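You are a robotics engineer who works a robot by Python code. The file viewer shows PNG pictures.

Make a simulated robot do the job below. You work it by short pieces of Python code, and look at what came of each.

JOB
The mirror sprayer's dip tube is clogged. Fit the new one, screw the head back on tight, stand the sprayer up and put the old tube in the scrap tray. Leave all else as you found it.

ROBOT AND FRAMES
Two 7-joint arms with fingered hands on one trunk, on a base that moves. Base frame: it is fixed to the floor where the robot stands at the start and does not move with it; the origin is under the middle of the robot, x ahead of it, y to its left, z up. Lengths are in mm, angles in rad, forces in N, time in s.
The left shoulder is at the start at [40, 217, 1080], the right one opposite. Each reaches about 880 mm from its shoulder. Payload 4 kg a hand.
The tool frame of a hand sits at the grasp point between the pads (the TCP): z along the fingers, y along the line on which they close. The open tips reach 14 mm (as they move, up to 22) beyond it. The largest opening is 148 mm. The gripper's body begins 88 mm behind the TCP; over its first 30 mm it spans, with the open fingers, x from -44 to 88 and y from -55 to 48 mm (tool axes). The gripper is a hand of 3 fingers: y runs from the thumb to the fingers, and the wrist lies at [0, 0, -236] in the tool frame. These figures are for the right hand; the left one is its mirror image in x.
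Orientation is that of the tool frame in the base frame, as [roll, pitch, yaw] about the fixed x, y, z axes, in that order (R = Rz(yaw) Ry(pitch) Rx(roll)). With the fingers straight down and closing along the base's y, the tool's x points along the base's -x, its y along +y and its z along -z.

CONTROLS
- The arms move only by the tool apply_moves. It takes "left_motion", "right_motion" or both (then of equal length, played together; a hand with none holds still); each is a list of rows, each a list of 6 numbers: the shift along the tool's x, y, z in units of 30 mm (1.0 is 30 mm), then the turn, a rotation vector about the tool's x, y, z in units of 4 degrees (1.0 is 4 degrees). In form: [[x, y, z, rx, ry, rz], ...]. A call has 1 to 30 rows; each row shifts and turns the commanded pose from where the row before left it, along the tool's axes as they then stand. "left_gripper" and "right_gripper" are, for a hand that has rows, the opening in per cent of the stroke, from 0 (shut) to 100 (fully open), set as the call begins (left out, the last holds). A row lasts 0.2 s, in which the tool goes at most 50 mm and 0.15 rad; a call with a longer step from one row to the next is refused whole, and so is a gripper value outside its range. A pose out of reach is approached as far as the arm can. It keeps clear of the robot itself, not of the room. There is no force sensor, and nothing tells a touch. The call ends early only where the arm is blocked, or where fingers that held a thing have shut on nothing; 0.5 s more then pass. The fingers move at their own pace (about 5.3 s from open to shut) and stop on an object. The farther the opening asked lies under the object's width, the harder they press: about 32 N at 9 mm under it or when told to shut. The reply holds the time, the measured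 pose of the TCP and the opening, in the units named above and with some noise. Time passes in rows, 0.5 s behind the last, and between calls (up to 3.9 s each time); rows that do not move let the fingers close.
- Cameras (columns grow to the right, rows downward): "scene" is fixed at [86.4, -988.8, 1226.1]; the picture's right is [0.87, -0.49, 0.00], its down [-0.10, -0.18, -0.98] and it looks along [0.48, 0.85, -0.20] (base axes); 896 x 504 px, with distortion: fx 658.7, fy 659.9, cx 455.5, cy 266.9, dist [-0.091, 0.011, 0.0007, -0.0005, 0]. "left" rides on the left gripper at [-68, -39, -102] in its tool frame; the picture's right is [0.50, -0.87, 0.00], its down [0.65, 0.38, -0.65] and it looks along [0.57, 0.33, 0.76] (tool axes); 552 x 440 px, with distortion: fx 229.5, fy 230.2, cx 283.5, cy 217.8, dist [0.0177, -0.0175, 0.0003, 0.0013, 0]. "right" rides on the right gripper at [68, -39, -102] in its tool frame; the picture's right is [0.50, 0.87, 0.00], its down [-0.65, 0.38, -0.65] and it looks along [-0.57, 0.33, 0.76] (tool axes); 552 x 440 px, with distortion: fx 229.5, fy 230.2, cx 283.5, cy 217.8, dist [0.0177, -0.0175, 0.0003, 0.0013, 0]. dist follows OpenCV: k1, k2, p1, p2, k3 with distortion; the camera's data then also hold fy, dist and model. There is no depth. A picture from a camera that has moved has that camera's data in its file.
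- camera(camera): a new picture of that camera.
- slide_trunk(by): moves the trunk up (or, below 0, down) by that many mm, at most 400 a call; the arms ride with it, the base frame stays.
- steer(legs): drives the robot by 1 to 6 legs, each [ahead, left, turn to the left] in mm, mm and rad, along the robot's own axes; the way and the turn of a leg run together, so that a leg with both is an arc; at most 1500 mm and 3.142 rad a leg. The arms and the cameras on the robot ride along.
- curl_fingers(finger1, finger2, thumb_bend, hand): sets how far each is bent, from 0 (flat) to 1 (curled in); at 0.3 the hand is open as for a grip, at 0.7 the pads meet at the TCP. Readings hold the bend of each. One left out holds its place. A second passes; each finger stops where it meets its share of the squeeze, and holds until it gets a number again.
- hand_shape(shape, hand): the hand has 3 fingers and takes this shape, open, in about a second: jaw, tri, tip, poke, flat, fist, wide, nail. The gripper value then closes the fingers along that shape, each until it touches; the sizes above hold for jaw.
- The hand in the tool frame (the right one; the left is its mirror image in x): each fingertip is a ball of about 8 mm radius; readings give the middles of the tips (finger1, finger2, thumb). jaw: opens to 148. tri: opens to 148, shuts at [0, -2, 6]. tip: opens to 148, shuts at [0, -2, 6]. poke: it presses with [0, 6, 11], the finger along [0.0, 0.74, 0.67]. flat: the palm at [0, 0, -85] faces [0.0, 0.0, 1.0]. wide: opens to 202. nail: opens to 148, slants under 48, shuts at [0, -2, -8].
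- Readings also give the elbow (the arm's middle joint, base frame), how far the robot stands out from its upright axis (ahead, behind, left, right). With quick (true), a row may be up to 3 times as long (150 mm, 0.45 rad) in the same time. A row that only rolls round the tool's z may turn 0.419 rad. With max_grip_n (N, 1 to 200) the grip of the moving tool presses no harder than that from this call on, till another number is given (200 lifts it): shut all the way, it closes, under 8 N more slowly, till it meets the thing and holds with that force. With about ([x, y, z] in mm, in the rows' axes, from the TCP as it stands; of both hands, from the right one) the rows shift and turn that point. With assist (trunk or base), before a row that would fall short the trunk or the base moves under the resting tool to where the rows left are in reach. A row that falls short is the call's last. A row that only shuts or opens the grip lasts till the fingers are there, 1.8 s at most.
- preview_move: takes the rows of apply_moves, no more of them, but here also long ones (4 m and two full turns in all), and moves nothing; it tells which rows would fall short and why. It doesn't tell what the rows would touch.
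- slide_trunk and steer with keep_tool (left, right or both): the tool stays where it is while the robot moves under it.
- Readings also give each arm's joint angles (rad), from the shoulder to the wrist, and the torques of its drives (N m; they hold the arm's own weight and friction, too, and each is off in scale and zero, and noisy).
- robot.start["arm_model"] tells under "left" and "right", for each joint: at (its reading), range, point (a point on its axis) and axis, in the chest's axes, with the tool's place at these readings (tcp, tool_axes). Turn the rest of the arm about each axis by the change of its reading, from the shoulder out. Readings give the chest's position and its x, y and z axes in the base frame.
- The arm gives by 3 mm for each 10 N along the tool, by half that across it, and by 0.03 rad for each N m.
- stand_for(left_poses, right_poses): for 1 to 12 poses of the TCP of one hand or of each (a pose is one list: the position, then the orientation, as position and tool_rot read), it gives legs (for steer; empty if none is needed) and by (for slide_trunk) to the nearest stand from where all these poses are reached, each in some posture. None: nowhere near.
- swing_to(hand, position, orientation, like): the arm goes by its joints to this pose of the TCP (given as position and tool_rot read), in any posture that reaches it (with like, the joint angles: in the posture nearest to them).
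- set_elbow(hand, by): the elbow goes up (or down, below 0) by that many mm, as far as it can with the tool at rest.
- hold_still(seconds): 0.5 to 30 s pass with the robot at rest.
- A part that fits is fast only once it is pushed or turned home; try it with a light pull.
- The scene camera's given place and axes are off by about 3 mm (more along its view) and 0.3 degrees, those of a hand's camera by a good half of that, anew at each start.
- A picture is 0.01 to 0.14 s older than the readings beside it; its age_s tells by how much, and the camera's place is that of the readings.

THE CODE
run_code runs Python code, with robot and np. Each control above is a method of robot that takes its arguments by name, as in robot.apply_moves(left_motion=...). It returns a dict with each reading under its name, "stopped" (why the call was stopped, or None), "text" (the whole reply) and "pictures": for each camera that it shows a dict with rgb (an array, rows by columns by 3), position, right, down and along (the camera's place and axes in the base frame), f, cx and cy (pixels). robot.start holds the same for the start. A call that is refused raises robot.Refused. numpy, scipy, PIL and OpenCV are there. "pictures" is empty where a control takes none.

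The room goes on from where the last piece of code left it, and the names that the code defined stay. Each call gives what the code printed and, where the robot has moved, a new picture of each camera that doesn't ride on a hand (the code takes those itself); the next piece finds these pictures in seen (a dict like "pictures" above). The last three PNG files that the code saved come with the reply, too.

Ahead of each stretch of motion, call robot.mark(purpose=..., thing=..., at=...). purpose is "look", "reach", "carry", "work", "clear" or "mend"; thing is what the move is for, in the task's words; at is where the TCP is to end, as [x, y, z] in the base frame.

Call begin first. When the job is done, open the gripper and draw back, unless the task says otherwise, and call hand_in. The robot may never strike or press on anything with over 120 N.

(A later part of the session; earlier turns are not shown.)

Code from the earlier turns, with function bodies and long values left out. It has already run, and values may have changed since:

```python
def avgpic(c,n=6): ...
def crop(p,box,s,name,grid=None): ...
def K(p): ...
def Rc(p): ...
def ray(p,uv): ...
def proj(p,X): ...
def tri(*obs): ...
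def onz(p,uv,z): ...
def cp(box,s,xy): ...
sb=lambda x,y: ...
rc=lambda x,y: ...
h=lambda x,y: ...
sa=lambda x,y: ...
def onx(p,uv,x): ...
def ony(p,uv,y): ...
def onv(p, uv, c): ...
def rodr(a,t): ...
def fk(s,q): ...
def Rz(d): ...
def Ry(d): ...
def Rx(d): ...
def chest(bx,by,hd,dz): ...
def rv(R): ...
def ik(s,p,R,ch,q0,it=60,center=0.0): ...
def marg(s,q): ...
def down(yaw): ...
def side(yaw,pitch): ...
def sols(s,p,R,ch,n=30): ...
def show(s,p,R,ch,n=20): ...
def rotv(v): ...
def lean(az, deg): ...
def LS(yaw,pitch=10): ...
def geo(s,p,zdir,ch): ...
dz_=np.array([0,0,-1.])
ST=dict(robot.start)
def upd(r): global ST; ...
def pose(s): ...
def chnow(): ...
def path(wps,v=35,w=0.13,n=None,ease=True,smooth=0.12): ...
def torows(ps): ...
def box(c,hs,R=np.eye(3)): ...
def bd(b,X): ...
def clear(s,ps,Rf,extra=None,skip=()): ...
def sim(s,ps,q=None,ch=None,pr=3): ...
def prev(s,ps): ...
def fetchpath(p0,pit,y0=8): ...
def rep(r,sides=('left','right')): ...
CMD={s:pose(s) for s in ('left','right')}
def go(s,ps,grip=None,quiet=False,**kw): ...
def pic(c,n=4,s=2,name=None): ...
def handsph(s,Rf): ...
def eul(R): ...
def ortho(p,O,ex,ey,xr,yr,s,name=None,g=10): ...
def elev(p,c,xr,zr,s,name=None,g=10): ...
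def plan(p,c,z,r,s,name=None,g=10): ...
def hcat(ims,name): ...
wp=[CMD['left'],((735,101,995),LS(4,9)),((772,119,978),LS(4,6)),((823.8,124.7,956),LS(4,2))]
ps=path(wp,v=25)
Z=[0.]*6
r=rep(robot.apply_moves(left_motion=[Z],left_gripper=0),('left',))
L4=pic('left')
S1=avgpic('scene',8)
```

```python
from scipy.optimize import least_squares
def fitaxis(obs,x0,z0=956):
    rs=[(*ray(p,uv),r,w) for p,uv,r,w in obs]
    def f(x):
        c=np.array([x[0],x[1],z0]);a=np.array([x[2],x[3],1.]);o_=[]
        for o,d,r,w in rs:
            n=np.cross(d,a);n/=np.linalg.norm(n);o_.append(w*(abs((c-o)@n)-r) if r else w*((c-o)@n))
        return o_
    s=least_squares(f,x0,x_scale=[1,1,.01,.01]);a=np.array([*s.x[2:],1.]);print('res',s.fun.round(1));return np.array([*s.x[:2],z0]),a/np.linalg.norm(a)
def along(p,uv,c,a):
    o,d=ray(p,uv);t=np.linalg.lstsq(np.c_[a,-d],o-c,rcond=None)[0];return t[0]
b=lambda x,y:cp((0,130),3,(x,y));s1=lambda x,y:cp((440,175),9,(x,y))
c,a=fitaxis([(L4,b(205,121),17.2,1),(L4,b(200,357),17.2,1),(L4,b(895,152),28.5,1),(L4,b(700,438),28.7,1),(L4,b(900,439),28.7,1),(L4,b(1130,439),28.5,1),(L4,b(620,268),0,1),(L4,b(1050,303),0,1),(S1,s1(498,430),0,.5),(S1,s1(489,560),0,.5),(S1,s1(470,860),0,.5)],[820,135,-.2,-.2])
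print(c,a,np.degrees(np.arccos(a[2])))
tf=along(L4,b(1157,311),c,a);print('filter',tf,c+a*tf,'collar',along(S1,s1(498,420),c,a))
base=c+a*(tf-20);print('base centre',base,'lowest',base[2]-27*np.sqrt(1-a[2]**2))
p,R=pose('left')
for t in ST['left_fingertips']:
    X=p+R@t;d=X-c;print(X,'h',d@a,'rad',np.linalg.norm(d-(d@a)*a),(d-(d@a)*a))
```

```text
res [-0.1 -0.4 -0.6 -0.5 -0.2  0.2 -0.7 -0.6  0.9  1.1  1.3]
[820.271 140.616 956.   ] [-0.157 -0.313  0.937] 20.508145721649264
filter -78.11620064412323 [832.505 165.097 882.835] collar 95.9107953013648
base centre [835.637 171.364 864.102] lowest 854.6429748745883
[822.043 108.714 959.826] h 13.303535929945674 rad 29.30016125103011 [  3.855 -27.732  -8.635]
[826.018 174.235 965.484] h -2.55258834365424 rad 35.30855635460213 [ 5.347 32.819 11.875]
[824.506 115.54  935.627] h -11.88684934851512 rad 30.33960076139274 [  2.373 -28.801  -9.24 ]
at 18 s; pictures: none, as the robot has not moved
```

```python
p,R=pose('left')
BC=R.T@(c-p);BA=R.T@a   # bottle axis in the left tool frame
print(BC,BA)
def align(u,v):
    w=np.cross(u,v);s=np.linalg.norm(w);return rotv(w/s*np.arctan2(s,u@v)) if s>1e-9 else np.eye(3)
UP=np.array([0,0,1.])
RB=align(CMD['left'][1]@BA,UP)@CMD['left'][1];print(RB[:,2])
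def bp(x,y,z,yaw): R=Rz(yaw)@RB;return np.array([x,y,z])-R@BC,R
nz=R.T@np.array([.45,.89,.33]);nz-=BA*(nz@BA);nz/=np.linalg.norm(nz)
bs=np.array([[*(BC+BA*t),28.5] for t in (-70,-45,-20,5,30,50)]+[[*(BC+BA*95),18],[*(BC+BA*95+nz*46),8],[*(BC+BA*145+nz*42),12],[*(BC+BA*130-nz*25),15]])
wp=[CMD['left'],bp(800,136,980,0),bp(750,116,998,0),bp(700,102,1002,-2),bp(620,100,998,-18),bp(550,128,990,-42),bp(520,170,982,-66)]
print(clear('left',path(wp,v=8,w=.05)[1:],35,bs))
ps=path(wp,v=28,w=.11);sim('left',ps);prev('left',ps);print(len(ps))
```

```text
[12.419  6.758 -2.498] [-0.723  0.657 -0.216]
[ 0.976  0.03  -0.216]
{'table': (3, 0, 21), 'wall': (60, 0, 21), 'stand': (22, 7, 16), 'standbase': (51, 31, 21), 'tray': (0, 34, 21), 'board': (11, 7, 12)}
0 [ 1.11  0.23 -1.36  0.97 -0.3  -0.94  2.55] m 0.45 e 0.0 elb [ 368.  268. 1024.]
3 [ 1.04  0.25 -1.08  1.13 -0.08 -0.95  2.3 ] m 0.65 e 0.0 elb [ 359.  280. 1010.]
6 [ 0.91  0.25 -0.85  1.47  0.11 -1.21  2.16] m 0.65 e 0.0 elb [337. 284. 975.]
9 [ 0.73  0.28 -0.75  1.84  0.19 -1.36  2.03] m 0.68 e 0.0 elb [295. 297. 929.]
12 [ 0.6   0.49 -0.7   2.12  0.41 -1.21  1.85] m 0.39 e 0.0 elb [247. 369. 919.]
15 [ 0.57  0.82 -0.73  2.19  0.69 -0.74  1.55] m 0.32 e 0.0 elb [201. 469. 969.]
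18 [ 1.51  1.12 -1.99  2.03  1.12  0.22  0.92] m 0.49 e 0.0 elb [ 224.  531. 1156.]
20 [ 1.71  1.08 -2.26  1.92  0.63  0.48  1.29] m 0.3 e 0.0 elb [ 234.  526. 1188.]
every row is in reach
left fingertips at the last pose, as now bent (base frame): [[494.0, 155.0, 995.0], [554.0, 179.0, 980.0], [493.0, 156.0, 971.0]]
21
at 18 s; pictures: scene
```

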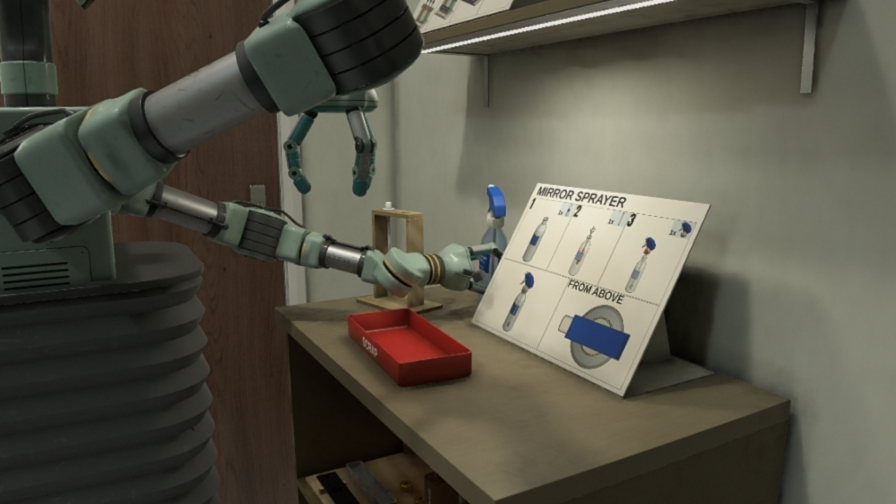

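```python
wp=[CMD['left'],bp(802,138,986,0),bp(752,118,1008,0),bp(700,102,1018,-2),bp(620,103,1022,-18),bp(552,132,1012,-42),bp(520,170,985,-66)]
print(clear('left',path(wp,v=8,w=.05)[3:],35,bs))
robot.mark(purpose='carry',thing='mirror sprayer',at=[float(v) for v in bp(520,170,960,-66)[0]])
go('left',path(wp[:4],v=25,w=.1))
L5=pic('left');S2=avgpic('scene',6);crop(S2,(360,140,500,330),6,'a.png',10)
```

```text
{'table': (10, 0, 21), 'wall': (65, 0, 21), 'stand': (21, 5, 16), 'standbase': (69, 10, 21), 'tray': (24, 33, 21), 'board': (13, 5, 12)}
t 20.4 stopped None chest [5.6, -0.1, 1177.7]
  left [702.9, 89.1, 1022.1] [1.892, 0.807, 1.804] gap 53.6 q [1.091, 0.421, -1.215, 1.778, 0.342, -1.539, 2.56] elb [352.1, 341.6, 1028.2]
     tips [[-15.3, -6.8, -4.1], [39.9, 27.5, 7.8], [0.5, -23.4, 0.7]] tq [12.75, 1.25, 8.22, 0.27, -1.09, -0.09, -0.03]
{"left joints allow a turn about the tool's z of": [6.283, -1.571]}
  err [-0.5  0.5  0.1] [-0.01  0.16  0.11]
at 20 s; pictures: scene, left.png, a.png
```

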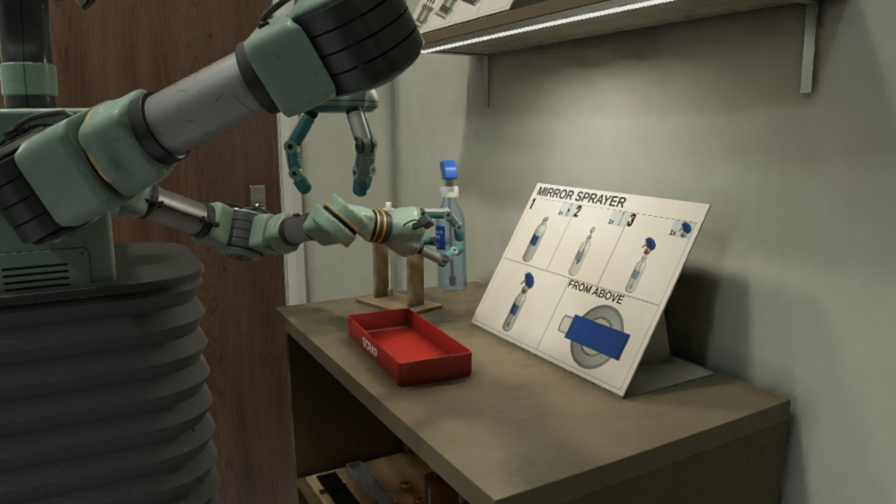

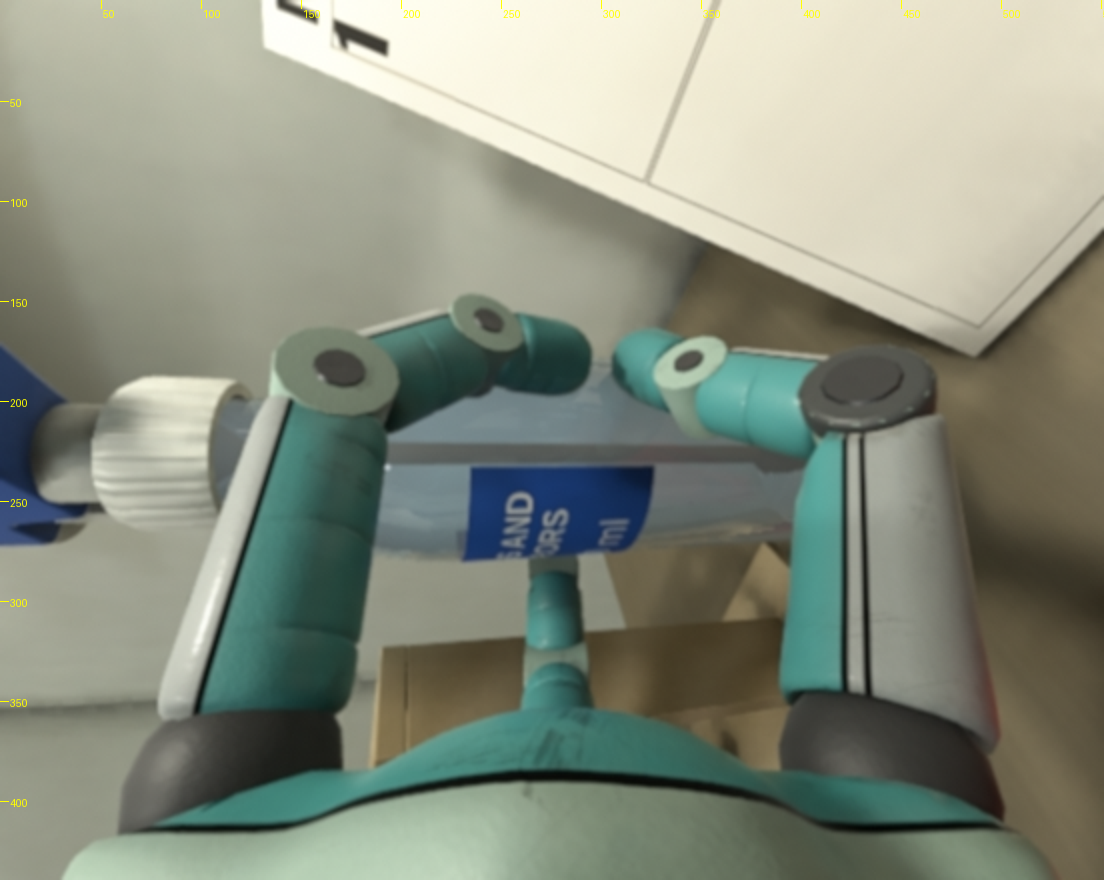

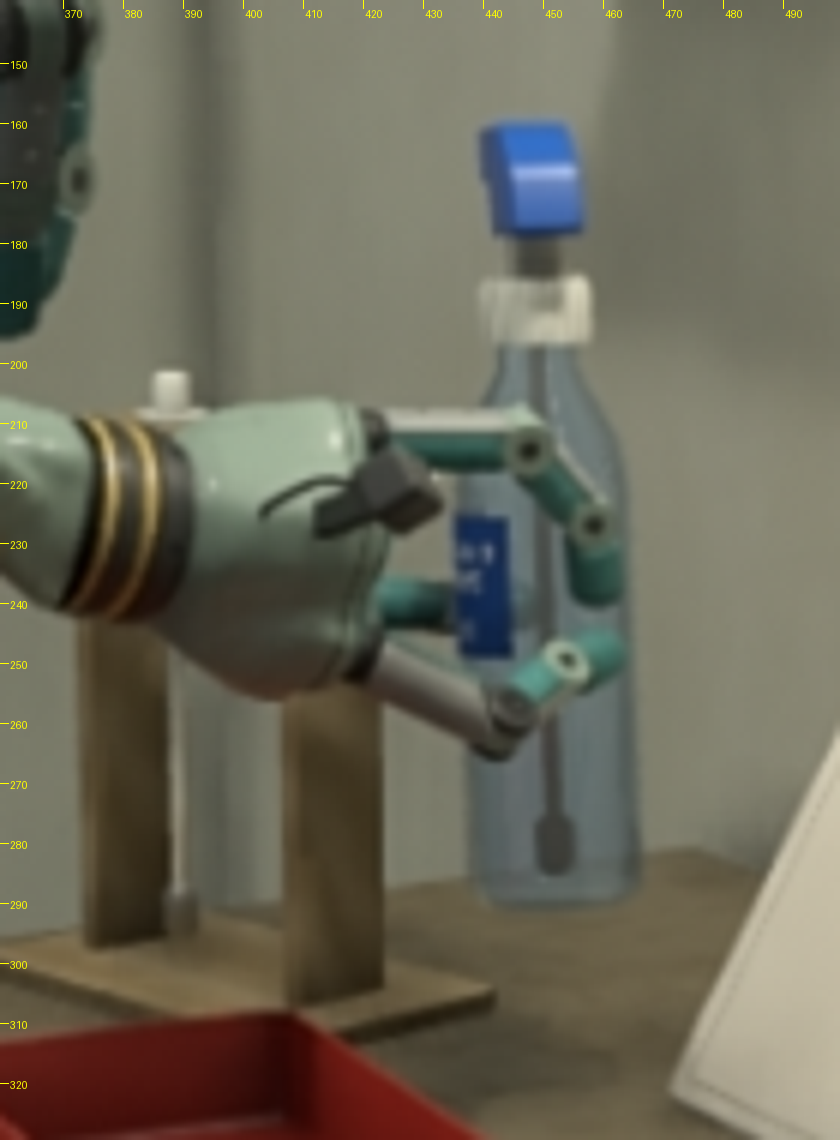

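```python
s2=lambda x,y:cp((360,140),6,(x,y))
c,a=fitaxis([(L5,h(160,376),17.2,1),(L5,h(160,527),17.2,1),(L5,h(600,364),28.5,1),(L5,h(500,560),28.7,1),(L5,h(700,548),28.5,1),(L5,h(780,541),28.5,1),(L5,h(420,454),0,1),(L5,h(700,454),0,1),(S2,s2(536,312),0,.5),(S2,s2(554,845),0,.5)],[700,102,0,0],1018)
print(c,a)
p,R=pose('left');BC=R.T@(c-p);BA=R.T@a
RB=Rz(2)@align(CMD['left'][1]@BA,UP)@CMD['left'][1]
wp=[CMD['left'],bp(620,103,1022,-18),bp(552,132,1014,-42),bp(520,170,985,-66)]
ps=path(wp,v=28,w=.11);print(clear('left',ps,35,bs));r=prev('left',ps)
if 'every row' in r['text']:
    go('left',ps)
    L6=pic('left');S3=avgpic('scene',6)
    hcat([elev(p,(520,170),(-60,60),(860,1150),4) for p in (S3,L6)],'a.png')
```

```text
res [ 0.2 -0.1 -0.9  0.1  0.3 -0.5 -0.1 -1.   0.2  1. ]
[ 699.51   105.273 1018.   ] [-0.001  0.084  0.996]
{'table': (27, 13, 21), 'stand': (27, 1, 2), 'standbase': (68, 4, 21), 'tray': (25, 5, 21), 'board': (41, 0, 21)}
every row is in reach
left fingertips at the last pose, as now bent (base frame): [[491.0, 156.0, 993.0], [552.0, 177.0, 979.0], [492.0, 156.0, 971.0]]
t 24.5 stopped None chest [3.5, 0.5, 1177.2]
  left [506.2, 161.2, 987.6] [1.866, 0.727, 0.669] gap 53.6 q [1.356, 1.171, -1.766, 1.976, 0.07, 0.3, 1.785] elb [206.4, 541.1, 1136.8]
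     tips [[-12.7, -7.9, -5.4], [41.8, 26.9, 7.2], [0.5, -23.4, 0.7]] tq [8.34, 2.44, 7.74, -0.93, 0.27, 0.44, -0.03]
{"left joints allow a turn about the tool's z of": [5.76, -2.094]}
  err [-0.5  1.4 -0.1] [-0.11  0.05  0.12]
right dir [ 0.937 -0.35   0.   ]
right dir [-0.309 -0.951  0.   ]
at 24 s; pictures: scene, left.png, a.png
```

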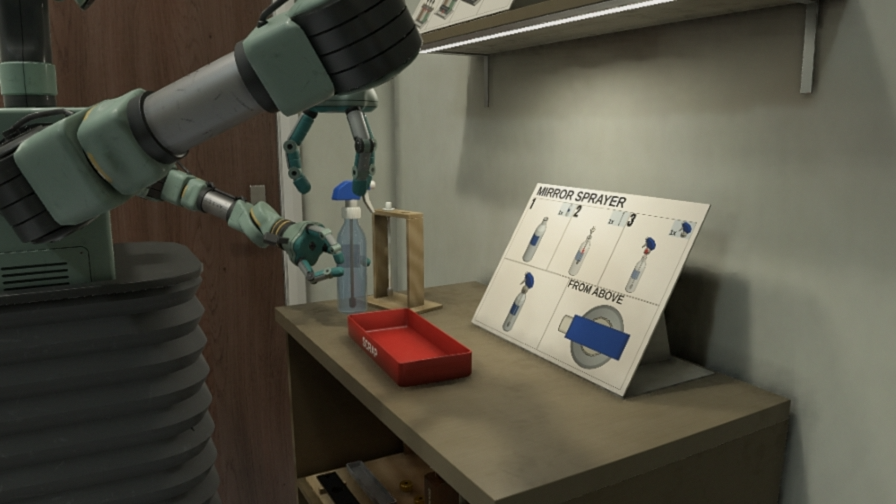

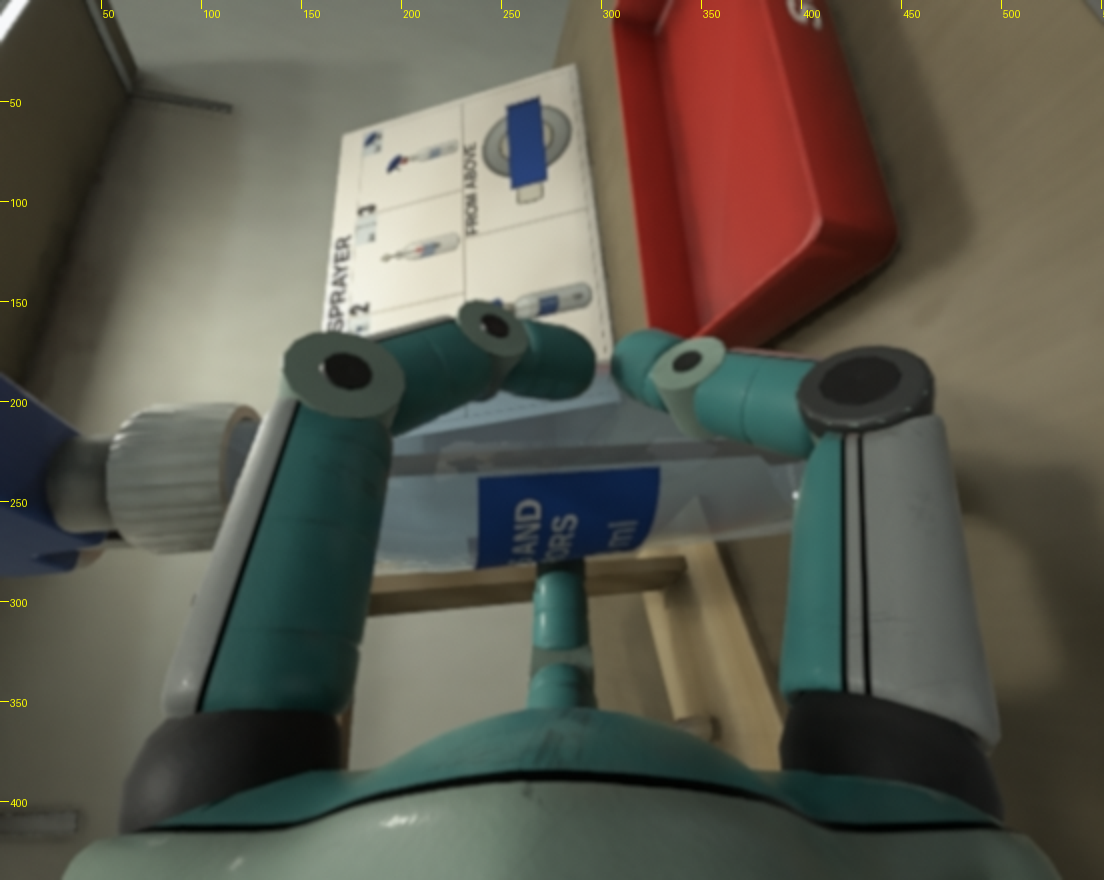

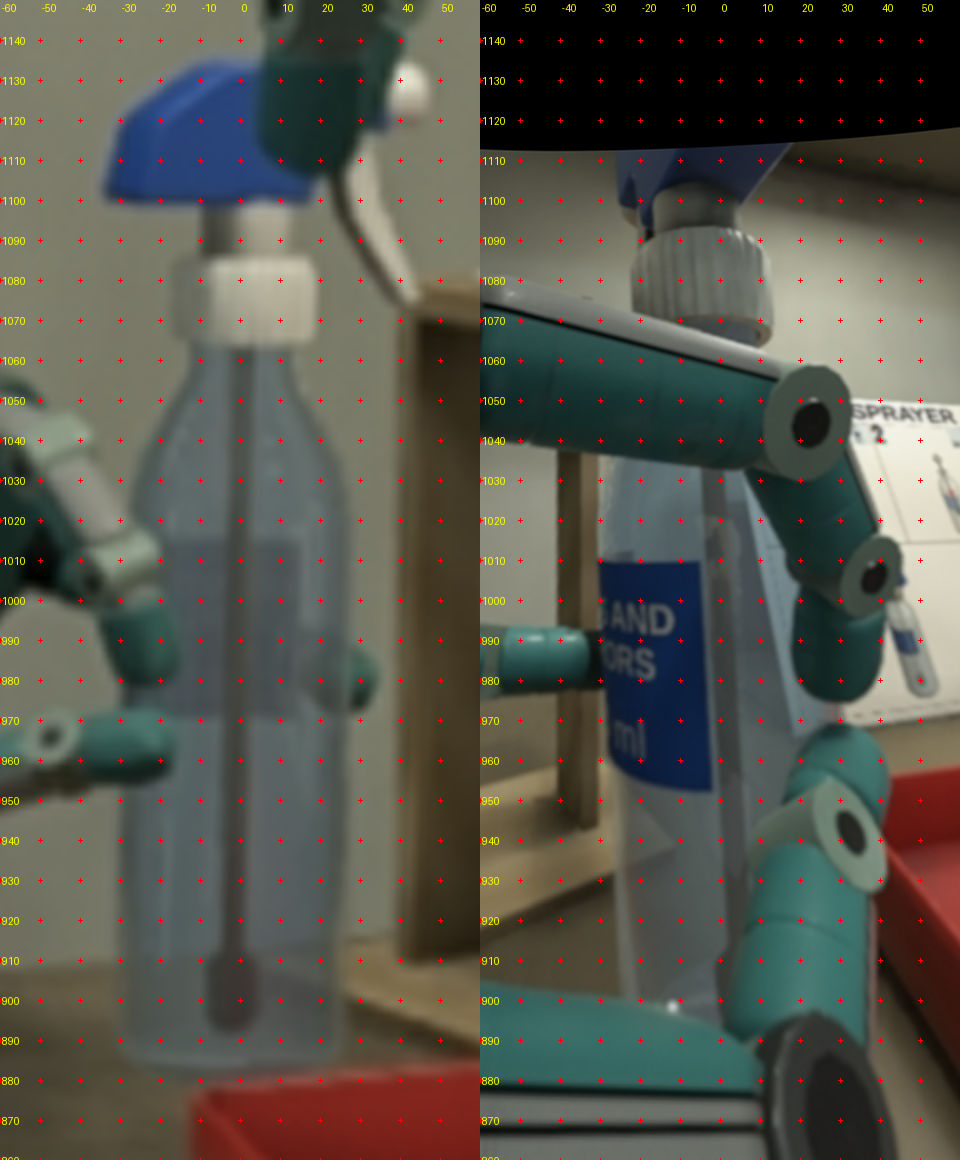

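```python
c=np.array([519.5,169.5,985]);a=np.array([.0317,.0458,1]);a/=np.linalg.norm(a)
p,R=CMD['left'];A=align(a,UP)
tgt=(np.array([520,170,985-25.5])+A@(p-c),A@R)
go('left',path([CMD['left'],tgt],v=7))
L7=avgpic('left');S4=avgpic('scene',6)
hcat([elev(p,(520,170),(-60,60),(840,1130),4) for p in (S4,L7)],'a.png')
```

```text
t 26.3 stopped None chest [3.1, 0.3, 1177.3]
  left [508.6, 160.0, 962.8] [1.881, 0.671, 0.68] gap 53.6 q [1.281, 1.152, -1.733, 1.948, 0.058, 0.286, 1.714] elb [206.2, 537.4, 1127.8]
     tips [[-12.2, -7.5, -4.9], [44.3, 24.6, 6.4], [0.0, -21.4, 0.8]] tq [6.28, 3.28, 6.18, -0.05, 0.3, 0.23, 0.2]
{"left joints allow a turn about the tool's z of": [5.76, -2.269]}
  err [ 1.5 -0.2  1.4] [-0.22 -0.24  0.18]
right dir [ 0.937 -0.35   0.   ]
right dir [-0.301 -0.954  0.   ]
at 26 s; pictures: scene, a.png
```

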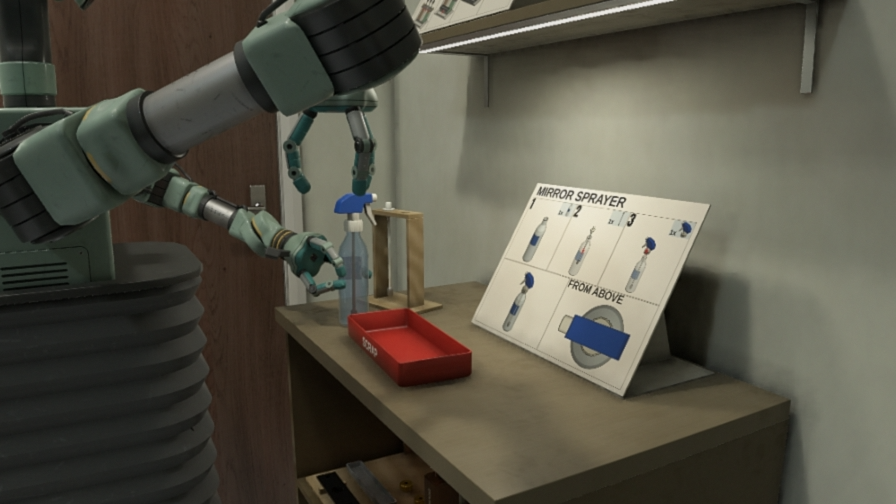

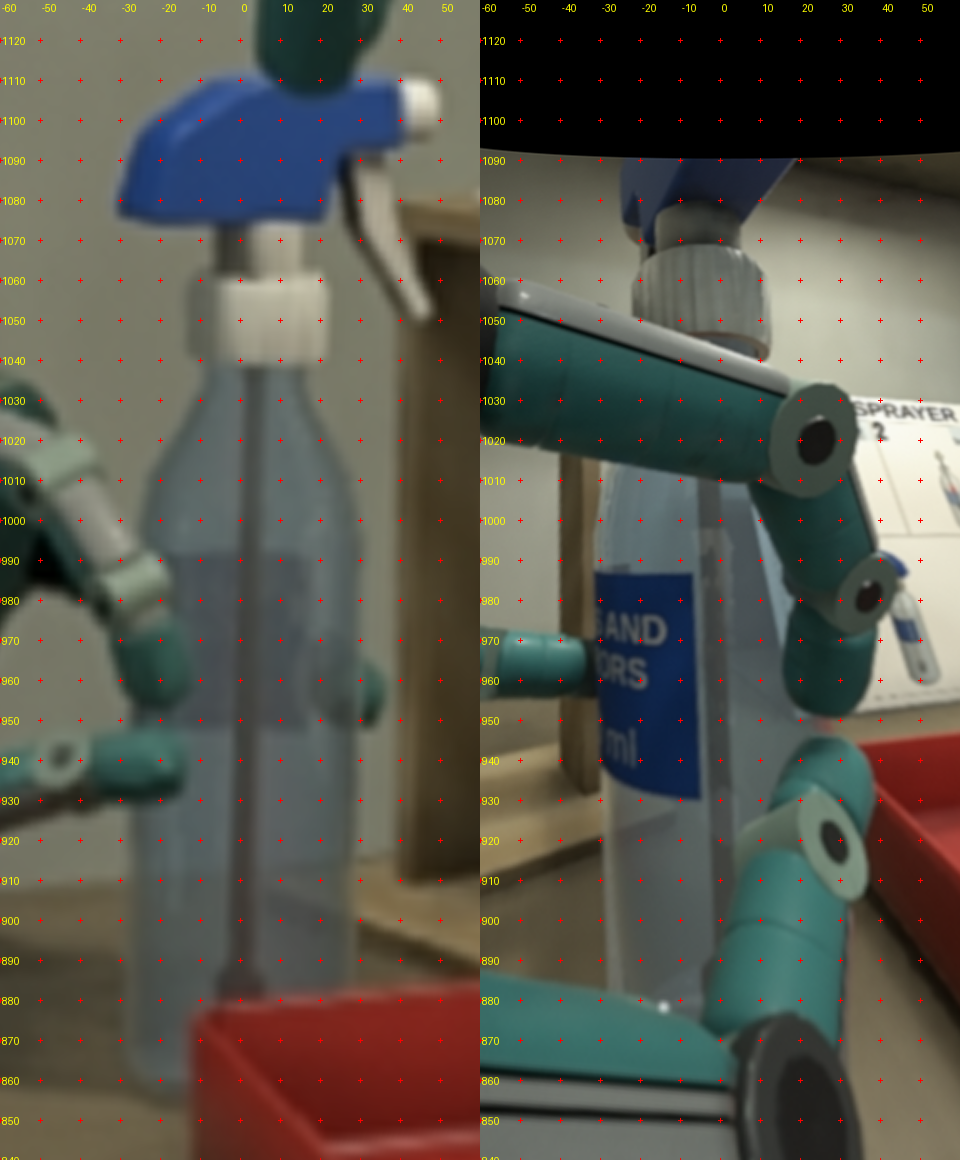

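```python
robot.mark(purpose='mend',thing='grip on the sprayer bottle',at=[530,174,956])
r=rep(robot.apply_moves(left_motion=[Z],left_gripper=74),('left',))
L8=avgpic('left');S5=avgpic('scene',6)
hcat([elev(p,(520,170),(-60,60),(840,1130),4) for p in (S5,L8)],'a.png')
```

```text
t 28.1 stopped None chest [3.5, 0.5, 1177.2]
  left [507.0, 160.4, 960.9] [1.884, 0.676, 0.682] gap 113.2 q [1.281, 1.152, -1.735, 1.948, 0.059, 0.286, 1.716] elb [206.2, 537.4, 1127.8]
     tips [[-53.1, 31.2, 6.0], [57.8, 33.1, 6.0], [-0.5, -63.2, 6.0]] tq [7.75, 3.02, 7.54, -0.47, 0.35, 0.3, -0.03]
{"left joints allow a turn about the tool's z of": [5.76, -2.269]}
right dir [ 0.937 -0.35   0.   ]
right dir [-0.309 -0.951  0.   ]
at 29 s; pictures: scene, a.png
```

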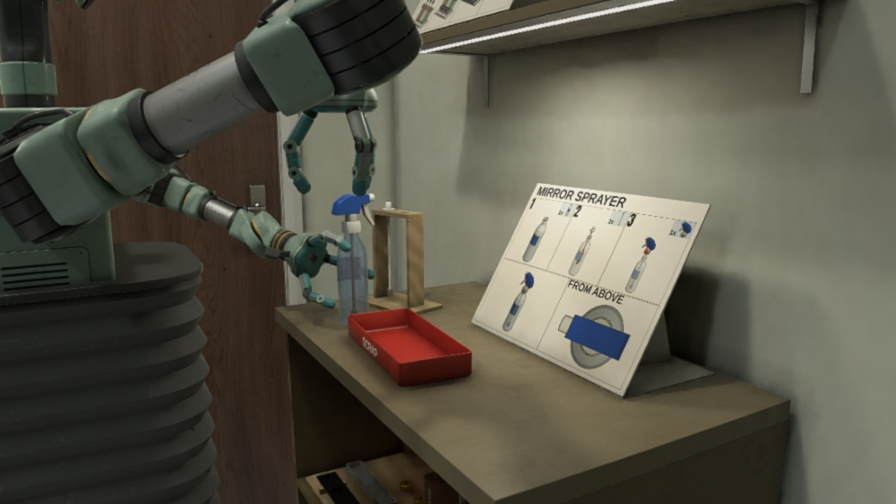

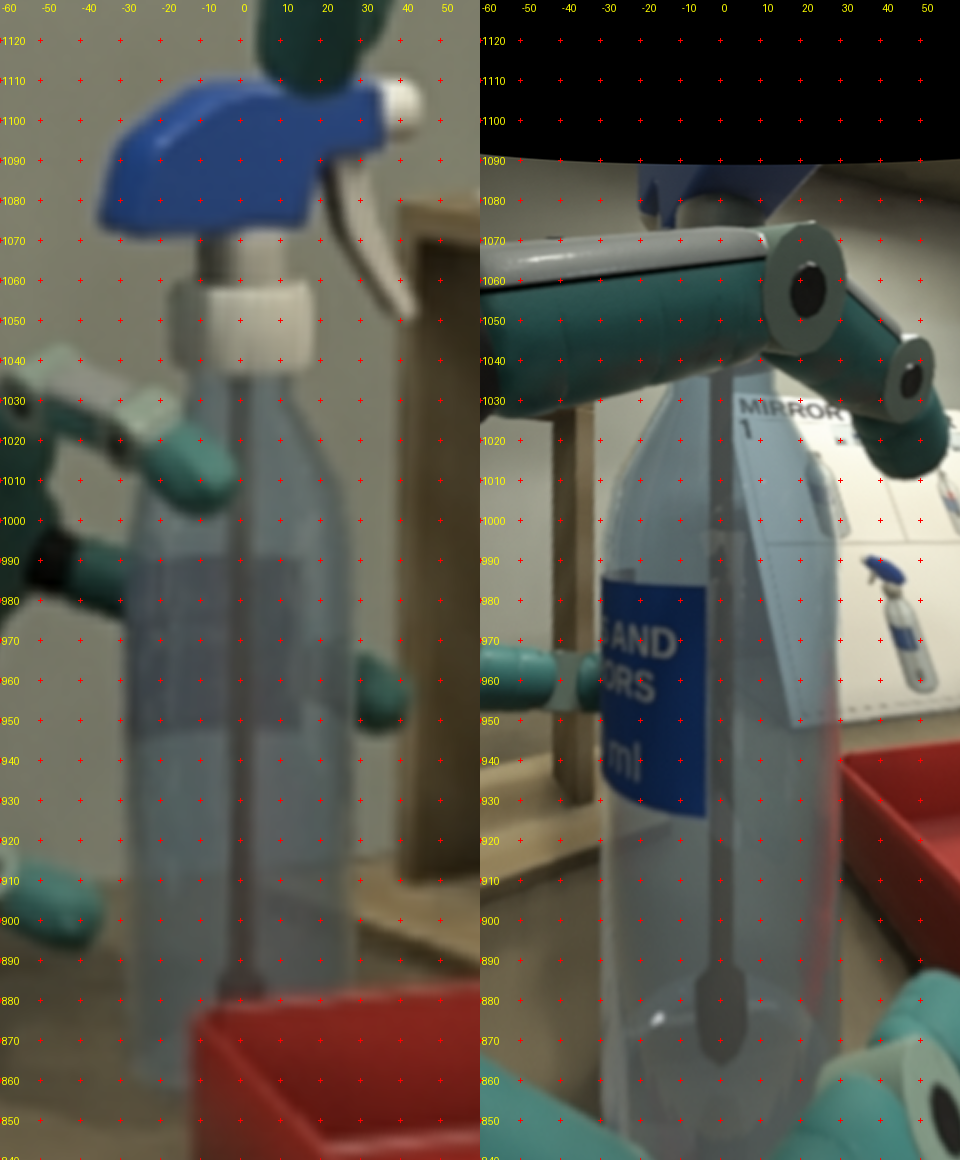

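```python
WP=np.array([520,170.])
def hold(psi,back=0,z=955,pit=1): R=side(psi,pit);return np.array([*WP,z])-R@np.array([0,-12.2,2+back]),R
keys=[('left',hold(-75)[0],hold(-75)[1][:,2]),('left',hold(-75,60)[0],hold(-75)[1][:,2]),('right',(*WP,1062),dz_),('right',(*WP,1265),dz_),('right',(642,273,1070),dz_),
 ('right',np.array([642,273,1056])+lean(215,3)@[0,0,215],lean(215,3)@dz_),('right',(650,40,917),dz_),('right',(520,-125,940),side(86,22)[:,2])]
res=[]
for bx in (40,60,80,100):
  for by in range(100,260,30):
    for hd in (0,5,10,15,20):
      for dz in (180,220):
        ch=chest(bx,by,hd,dz);m=[geo(*k,ch) for k in keys];res.append((round(min(m),2),bx,by,hd,dz,np.round(m,2)))
res.sort(key=lambda r:-r[0])
for r in res[:12]:print(r)
p,R=CMD['left'];print(R[:,2])
wp=[CMD['left'],(p-42*R[:,2]*[1,1,.3],R),hold(-75,62,962)]
ps=path(wp,v=20);print(clear('left',ps,64));prev('left',ps);q=sim('left',ps)
S=handsph('left',64)
print([int((np.linalg.norm((S[:,:3]@R_.T+p_)[:,:2]-WP,axis=1)-S[:,3]-28.5).min()) for p_,R_ in ps])
chs=[chest(0,0,0,100+120*t) for t in np.linspace(0,1,6)]+[chest(80*t,190*t,12*t,220) for t in np.linspace(0,1,10)]
sim('left',[ps[-1]]*16,q,chs);
```

```text
(np.float64(0.51), 100, 250, 10, 220, array([0.57, 0.85, 0.53, 0.6 , 0.65, 0.52, 0.96, 0.51]))
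(np.float64(0.5), 100, 160, 20, 220, array([0.59, 0.81, 0.54, 0.6 , 0.64, 0.5 , 0.96, 0.9 ]))
(np.float64(0.5), 100, 190, 15, 220, array([0.65, 0.88, 0.55, 0.6 , 0.61, 0.5 , 1.  , 0.78]))
(np.float64(0.5), 100, 220, 10, 220, array([0.7 , 0.92, 0.57, 0.59, 0.57, 0.5 , 0.96, 0.63]))
(np.float64(0.5), 100, 220, 15, 220, array([0.53, 0.8 , 0.5 , 0.61, 0.67, 0.52, 1.  , 0.67]))
(np.float64(0.49), 80, 220, 15, 220, array([0.49, 0.74, 0.57, 0.59, 0.65, 0.5 , 0.95, 0.59]))
(np.float64(0.48), 80, 160, 20, 220, array([0.53, 0.73, 0.6 , 0.59, 0.63, 0.48, 1.  , 0.84]))
(np.float64(0.48), 80, 190, 15, 220, array([0.6 , 0.83, 0.62, 0.58, 0.59, 0.48, 0.94, 0.71]))
(np.float64(0.48), 80, 220, 10, 220, array([0.66, 0.88, 0.65, 0.58, 0.55, 0.48, 0.86, 0.56]))
(np.float64(0.48), 100, 130, 20, 220, array([0.69, 0.78, 0.6 , 0.59, 0.57, 0.48, 0.98, 0.99]))
(np.float64(0.48), 100, 160, 15, 220, array([0.76, 0.88, 0.61, 0.59, 0.54, 0.48, 1.  , 0.87]))
(np.float64(0.48), 100, 190, 20, 220, array([0.48, 0.73, 0.48, 0.61, 0.71, 0.52, 0.94, 0.8 ]))
[ 0.447 -0.86  -0.244]
{'table': (34, 11, 1), 'stand': (66, 11, 7), 'standbase': (51, 11, 2), 'tray': (38, 0, 10)}
every row is in reach
left fingertips at the last pose, as now bent (base frame): [[547.0, 237.0, 1017.0], [547.0, 238.0, 909.0], [456.0, 213.0, 963.0]]
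0 [ 1.29  1.14 -1.75  1.93  0.05  0.3   1.72] m 0.59 e 0.0 elb [ 209.  536. 1124.]
3 [ 1.3   1.24 -1.76  1.94 -0.01  0.41  1.71] m 0.58 e 0.0 elb [ 177.  552. 1134.]
6 [ 1.31  1.22 -1.81  1.75 -0.06  0.76  1.92] m 0.76 e 0.0 elb [ 185.  549. 1132.]
9 [ 1.26  1.14 -1.79  1.53 -0.08  1.07  2.12] m 0.78 e 0.0 elb [ 208.  535. 1117.]
11 [ 1.22  1.09 -1.76  1.44 -0.09  1.18  2.21] m 0.79 e 0.0 elb [ 220.  526. 1107.]
[0, 0, 2, 4, 0, 0, 3, 9, 16, 24, 30, 34]
0 [ 1.2   1.09 -1.75  1.44 -0.09  1.17  2.21] m 0.79 e 0.0 elb [ 221.  527. 1107.]
3 [ 1.03  0.99 -1.69  1.25 -0.13  1.29  2.07] m 0.88 e 0.0 elb [ 234.  505. 1134.]
6 [ 0.92  0.89 -1.63  1.07 -0.19  1.4   1.99] m 0.93 e 0.0 elb [ 241.  482. 1147.]
9 [ 0.9   0.83 -1.6   1.29 -0.15  1.12  2.08] m 0.92 e 0.0 elb [ 246.  545. 1134.]
12 [ 0.89  0.72 -1.6   1.44 -0.1   0.88  2.13] m 0.87 e 0.0 elb [ 260.  596. 1117.]
15 [ 0.89  0.59 -1.63  1.54 -0.04  0.67  2.15] m 0.86 e 0.0 elb [ 280.  637. 1098.]
at 29 s; pictures: scene
```

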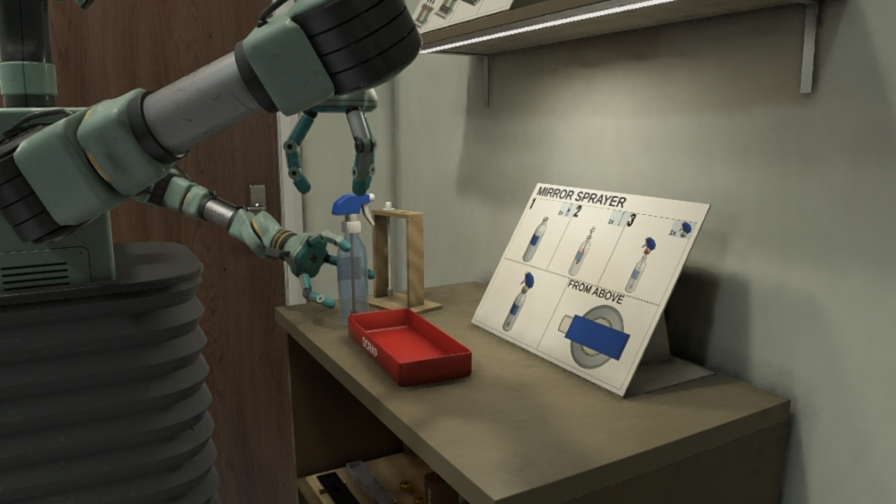

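```python
p,R=CMD['left']
wp=[CMD['left'],(p-52*R[:,2]*[1,1,.3],R),hold(-75,62,962)]
go('left',path(wp,v=20),grip=80)
robot.mark(purpose='reach',thing='sprayer head',at=[524,172,1105])
rep(robot.slide_trunk(by=120,keep_tool='both'))
th=np.radians(15);d=Rz(-7.5)@[80,175,0]*(th/2)/np.sin(th/2)
rep(robot.steer(legs=[[float(d[0]),float(d[1]),float(th)]],keep_tool='left'))
print(ST['robot x, y, heading'],ST['chest axes'],ST['trunk travel left (down, up)'])
L9=pic('left');R2=pic('right')
```

```text
t 31.3 stopped None chest [3.8, 0.6, 1177.2]
  left [515.9, 234.2, 963.8] [-2.933, 1.554, 2.037] gap 118.3 q [1.326, 1.089, -1.916, 1.461, 0.0, 1.185, 2.138] elb [224.4, 528.0, 1119.7]
     tips [[-57.3, 34.0, 6.6], [57.8, 33.4, 6.3], [-0.2, -66.5, 6.4]] tq [8.49, 3.25, 7.62, -1.06, 1.05, 0.51, -0.13]
{"left joints allow a turn about the tool's z of": [5.76, -1.222]}
  err [ 0.7 -0.8  0.7] [-0.11  0.18 -0.24]
t 33.8 stopped None chest [5.7, 1.0, 1295.4]
  left [516.7, 234.7, 962.6] [-3.06, 1.554, 1.912] gap 118.3 q [1.038, 0.897, -1.855, 1.107, -0.04, 1.41, 1.897] elb [249.4, 484.9, 1164.0]
     tips [[-57.3, 34.0, 6.6], [57.8, 33.4, 6.3], [-0.2, -66.5, 6.4]] tq [9.49, 6.05, 5.79, -1.3, 0.89, 0.51, 0.05]
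  right [382.0, -176.9, 1160.8] [3.141, 0.0, -3.061] gap 80.9 q [1.765, 0.761, -1.443, 2.203, -2.016, 2.089, 2.244] elb [318.9, -447.7, 1356.9]
     tips [[42.4, 23.9, 6.1], [-41.9, 23.9, 6.3], [0.9, -48.3, 5.9]] tq [14.46, -1.34, 6.8, -0.17, 0.23, -0.13, -0.11]
t 38.5 stopped None chest [85.1, 174.8, 1297.6]
  left [514.9, 232.7, 963.4] [-3.049, 1.551, 1.923] gap 118.3 q [1.031, 0.545, -1.841, 1.504, 0.166, 0.754, 1.97] elb [287.9, 621.2, 1126.5]
     tips [[-57.3, 34.0, 6.6], [57.8, 33.4, 6.3], [-0.2, -66.5, 6.4]] tq [10.16, 1.62, 6.54, -0.26, 0.48, 0.6, 0.01]
  right [495.6, 102.9, 1161.3] [3.137, 0.001, -2.798] gap 80.9 q [1.763, 0.763, -1.443, 2.204, -2.018, 2.087, 2.246] elb [505.8, -175.8, 1356.4]
     tips [[42.4, 23.9, 6.1], [-41.9, 23.9, 6.3], [0.9, -48.3, 5.9]] tq [13.58, -1.31, 6.24, -0.26, 0.11, -0.22, -0.12]
[79.9, 177.8, 0.263] [[0.9656, 0.2598, -0.0041], [-0.2598, 0.9657, 0.0004], [0.0041, 0.0007, 1.0]] [-469.0, 37.0]
at 39 s; pictures: scene, left.png, right.png
```

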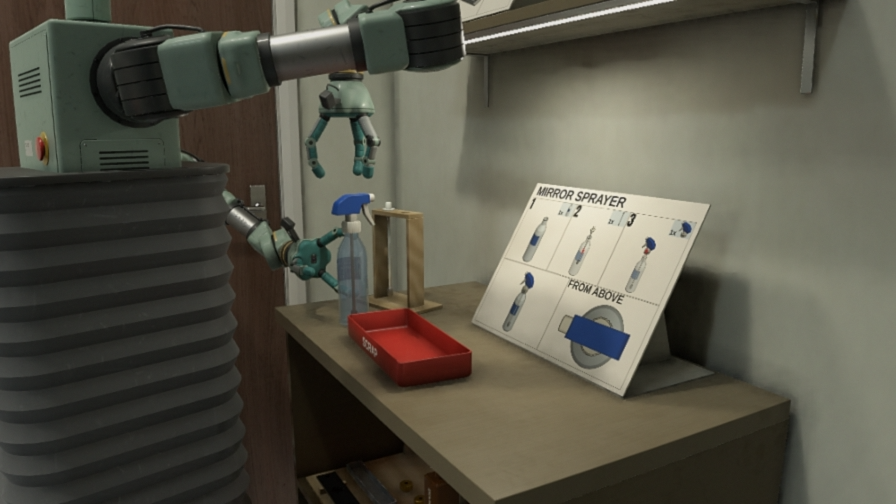

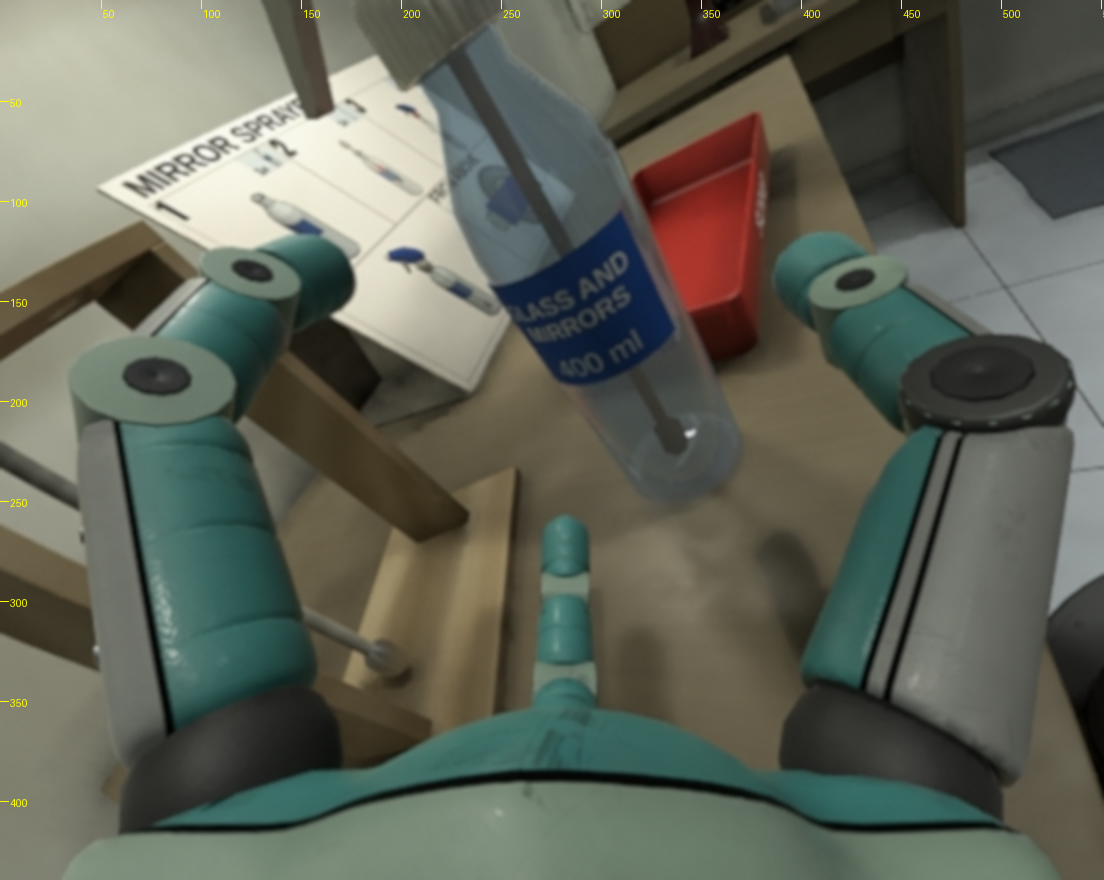

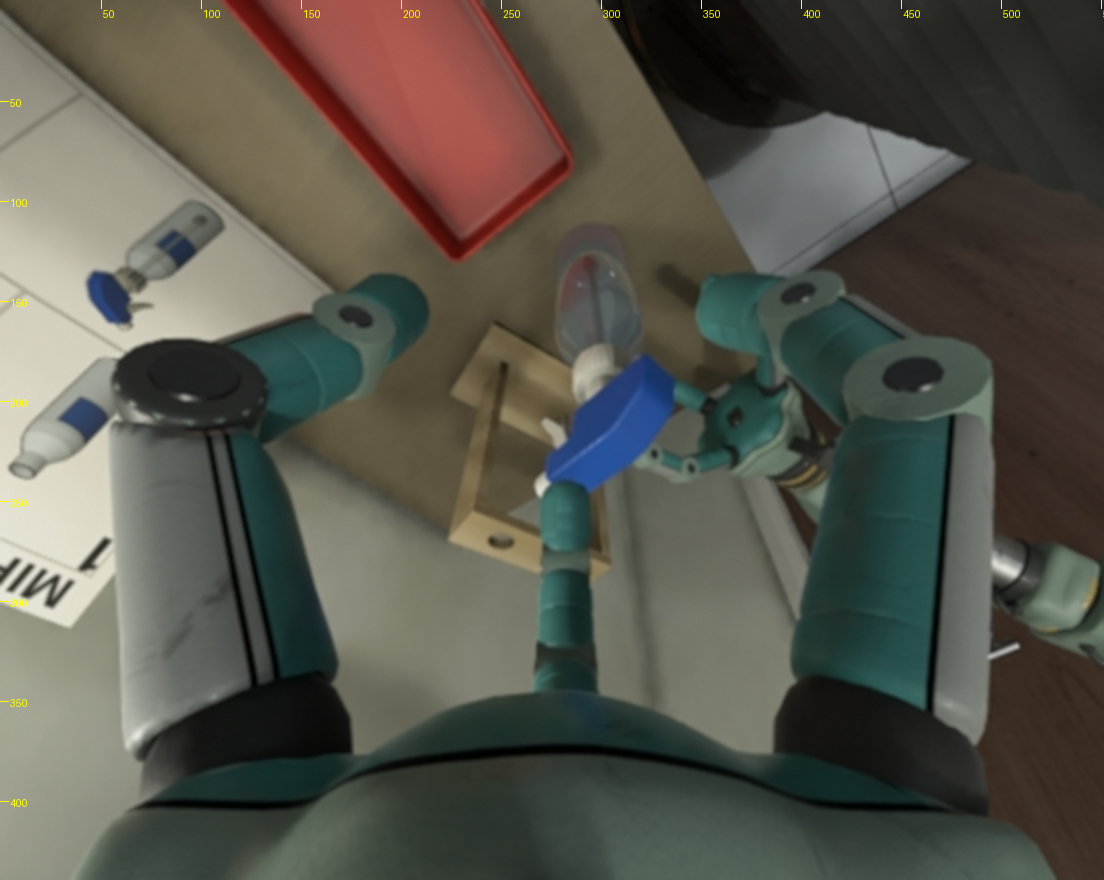

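```python
CMD['left']=((CMD['left'][0]+pose('left')[0])/2,CMD['left'][1]);CMD['right']=pose('right')
robot.mark(purpose='reach',thing='sprayer bottle',at=[float(v) for v in hold(-75)[0]])
go('left',path([CMD['left'],hold(-75)],v=22))
La=avgpic('left')
r=rep(robot.apply_moves(left_motion=[Z],left_gripper=45),('left',))
L10=pic('left');S6=avgpic('scene',6)
hcat([elev(p,(520,170),(-60,60),(840,1130),3.5) for p in (S6,La,L10)],'a.png')
```

```text
t 40.6 stopped None chest [85.5, 174.5, 1297.6]
  left [531.7, 175.9, 953.2] [-3.015, 1.551, 1.957] gap 118.3 q [1.002, 0.407, -1.813, 1.431, 0.209, 0.674, 1.976] elb [308.1, 582.2, 1105.7]
     tips [[-57.3, 34.0, 6.6], [57.8, 33.4, 6.3], [-0.2, -66.5, 6.4]] tq [10.34, 1.24, 6.55, -0.11, 0.31, 0.59, -0.01]
{"left joints allow a turn about the tool's z of": [5.76, -1.571]}
  err [ 0.4  0.8 -1.8] [ 0.08  0.17 -0.12]
t 42.4 stopped None chest [85.5, 174.6, 1297.6]
  left [531.9, 176.0, 953.2] [-3.054, 1.551, 1.921] gap 64.1 q [1.002, 0.407, -1.813, 1.431, 0.209, 0.674, 1.976] elb [308.1, 582.2, 1105.7]
     tips [[-20.3, 17.6, 3.6], [21.3, 16.7, 2.7], [-0.1, -48.6, 6.2]] tq [10.55, 0.25, 6.71, -0.03, 0.43, 0.59, -0.02]
{"left joints allow a turn about the tool's z of": [5.76, -1.571]}
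right dir [ 0.937 -0.35   0.   ]
right dir [-0.875 -0.485  0.   ]
right dir [-0.875 -0.483  0.   ]
at 42 s; pictures: scene, left.png, a.png
```

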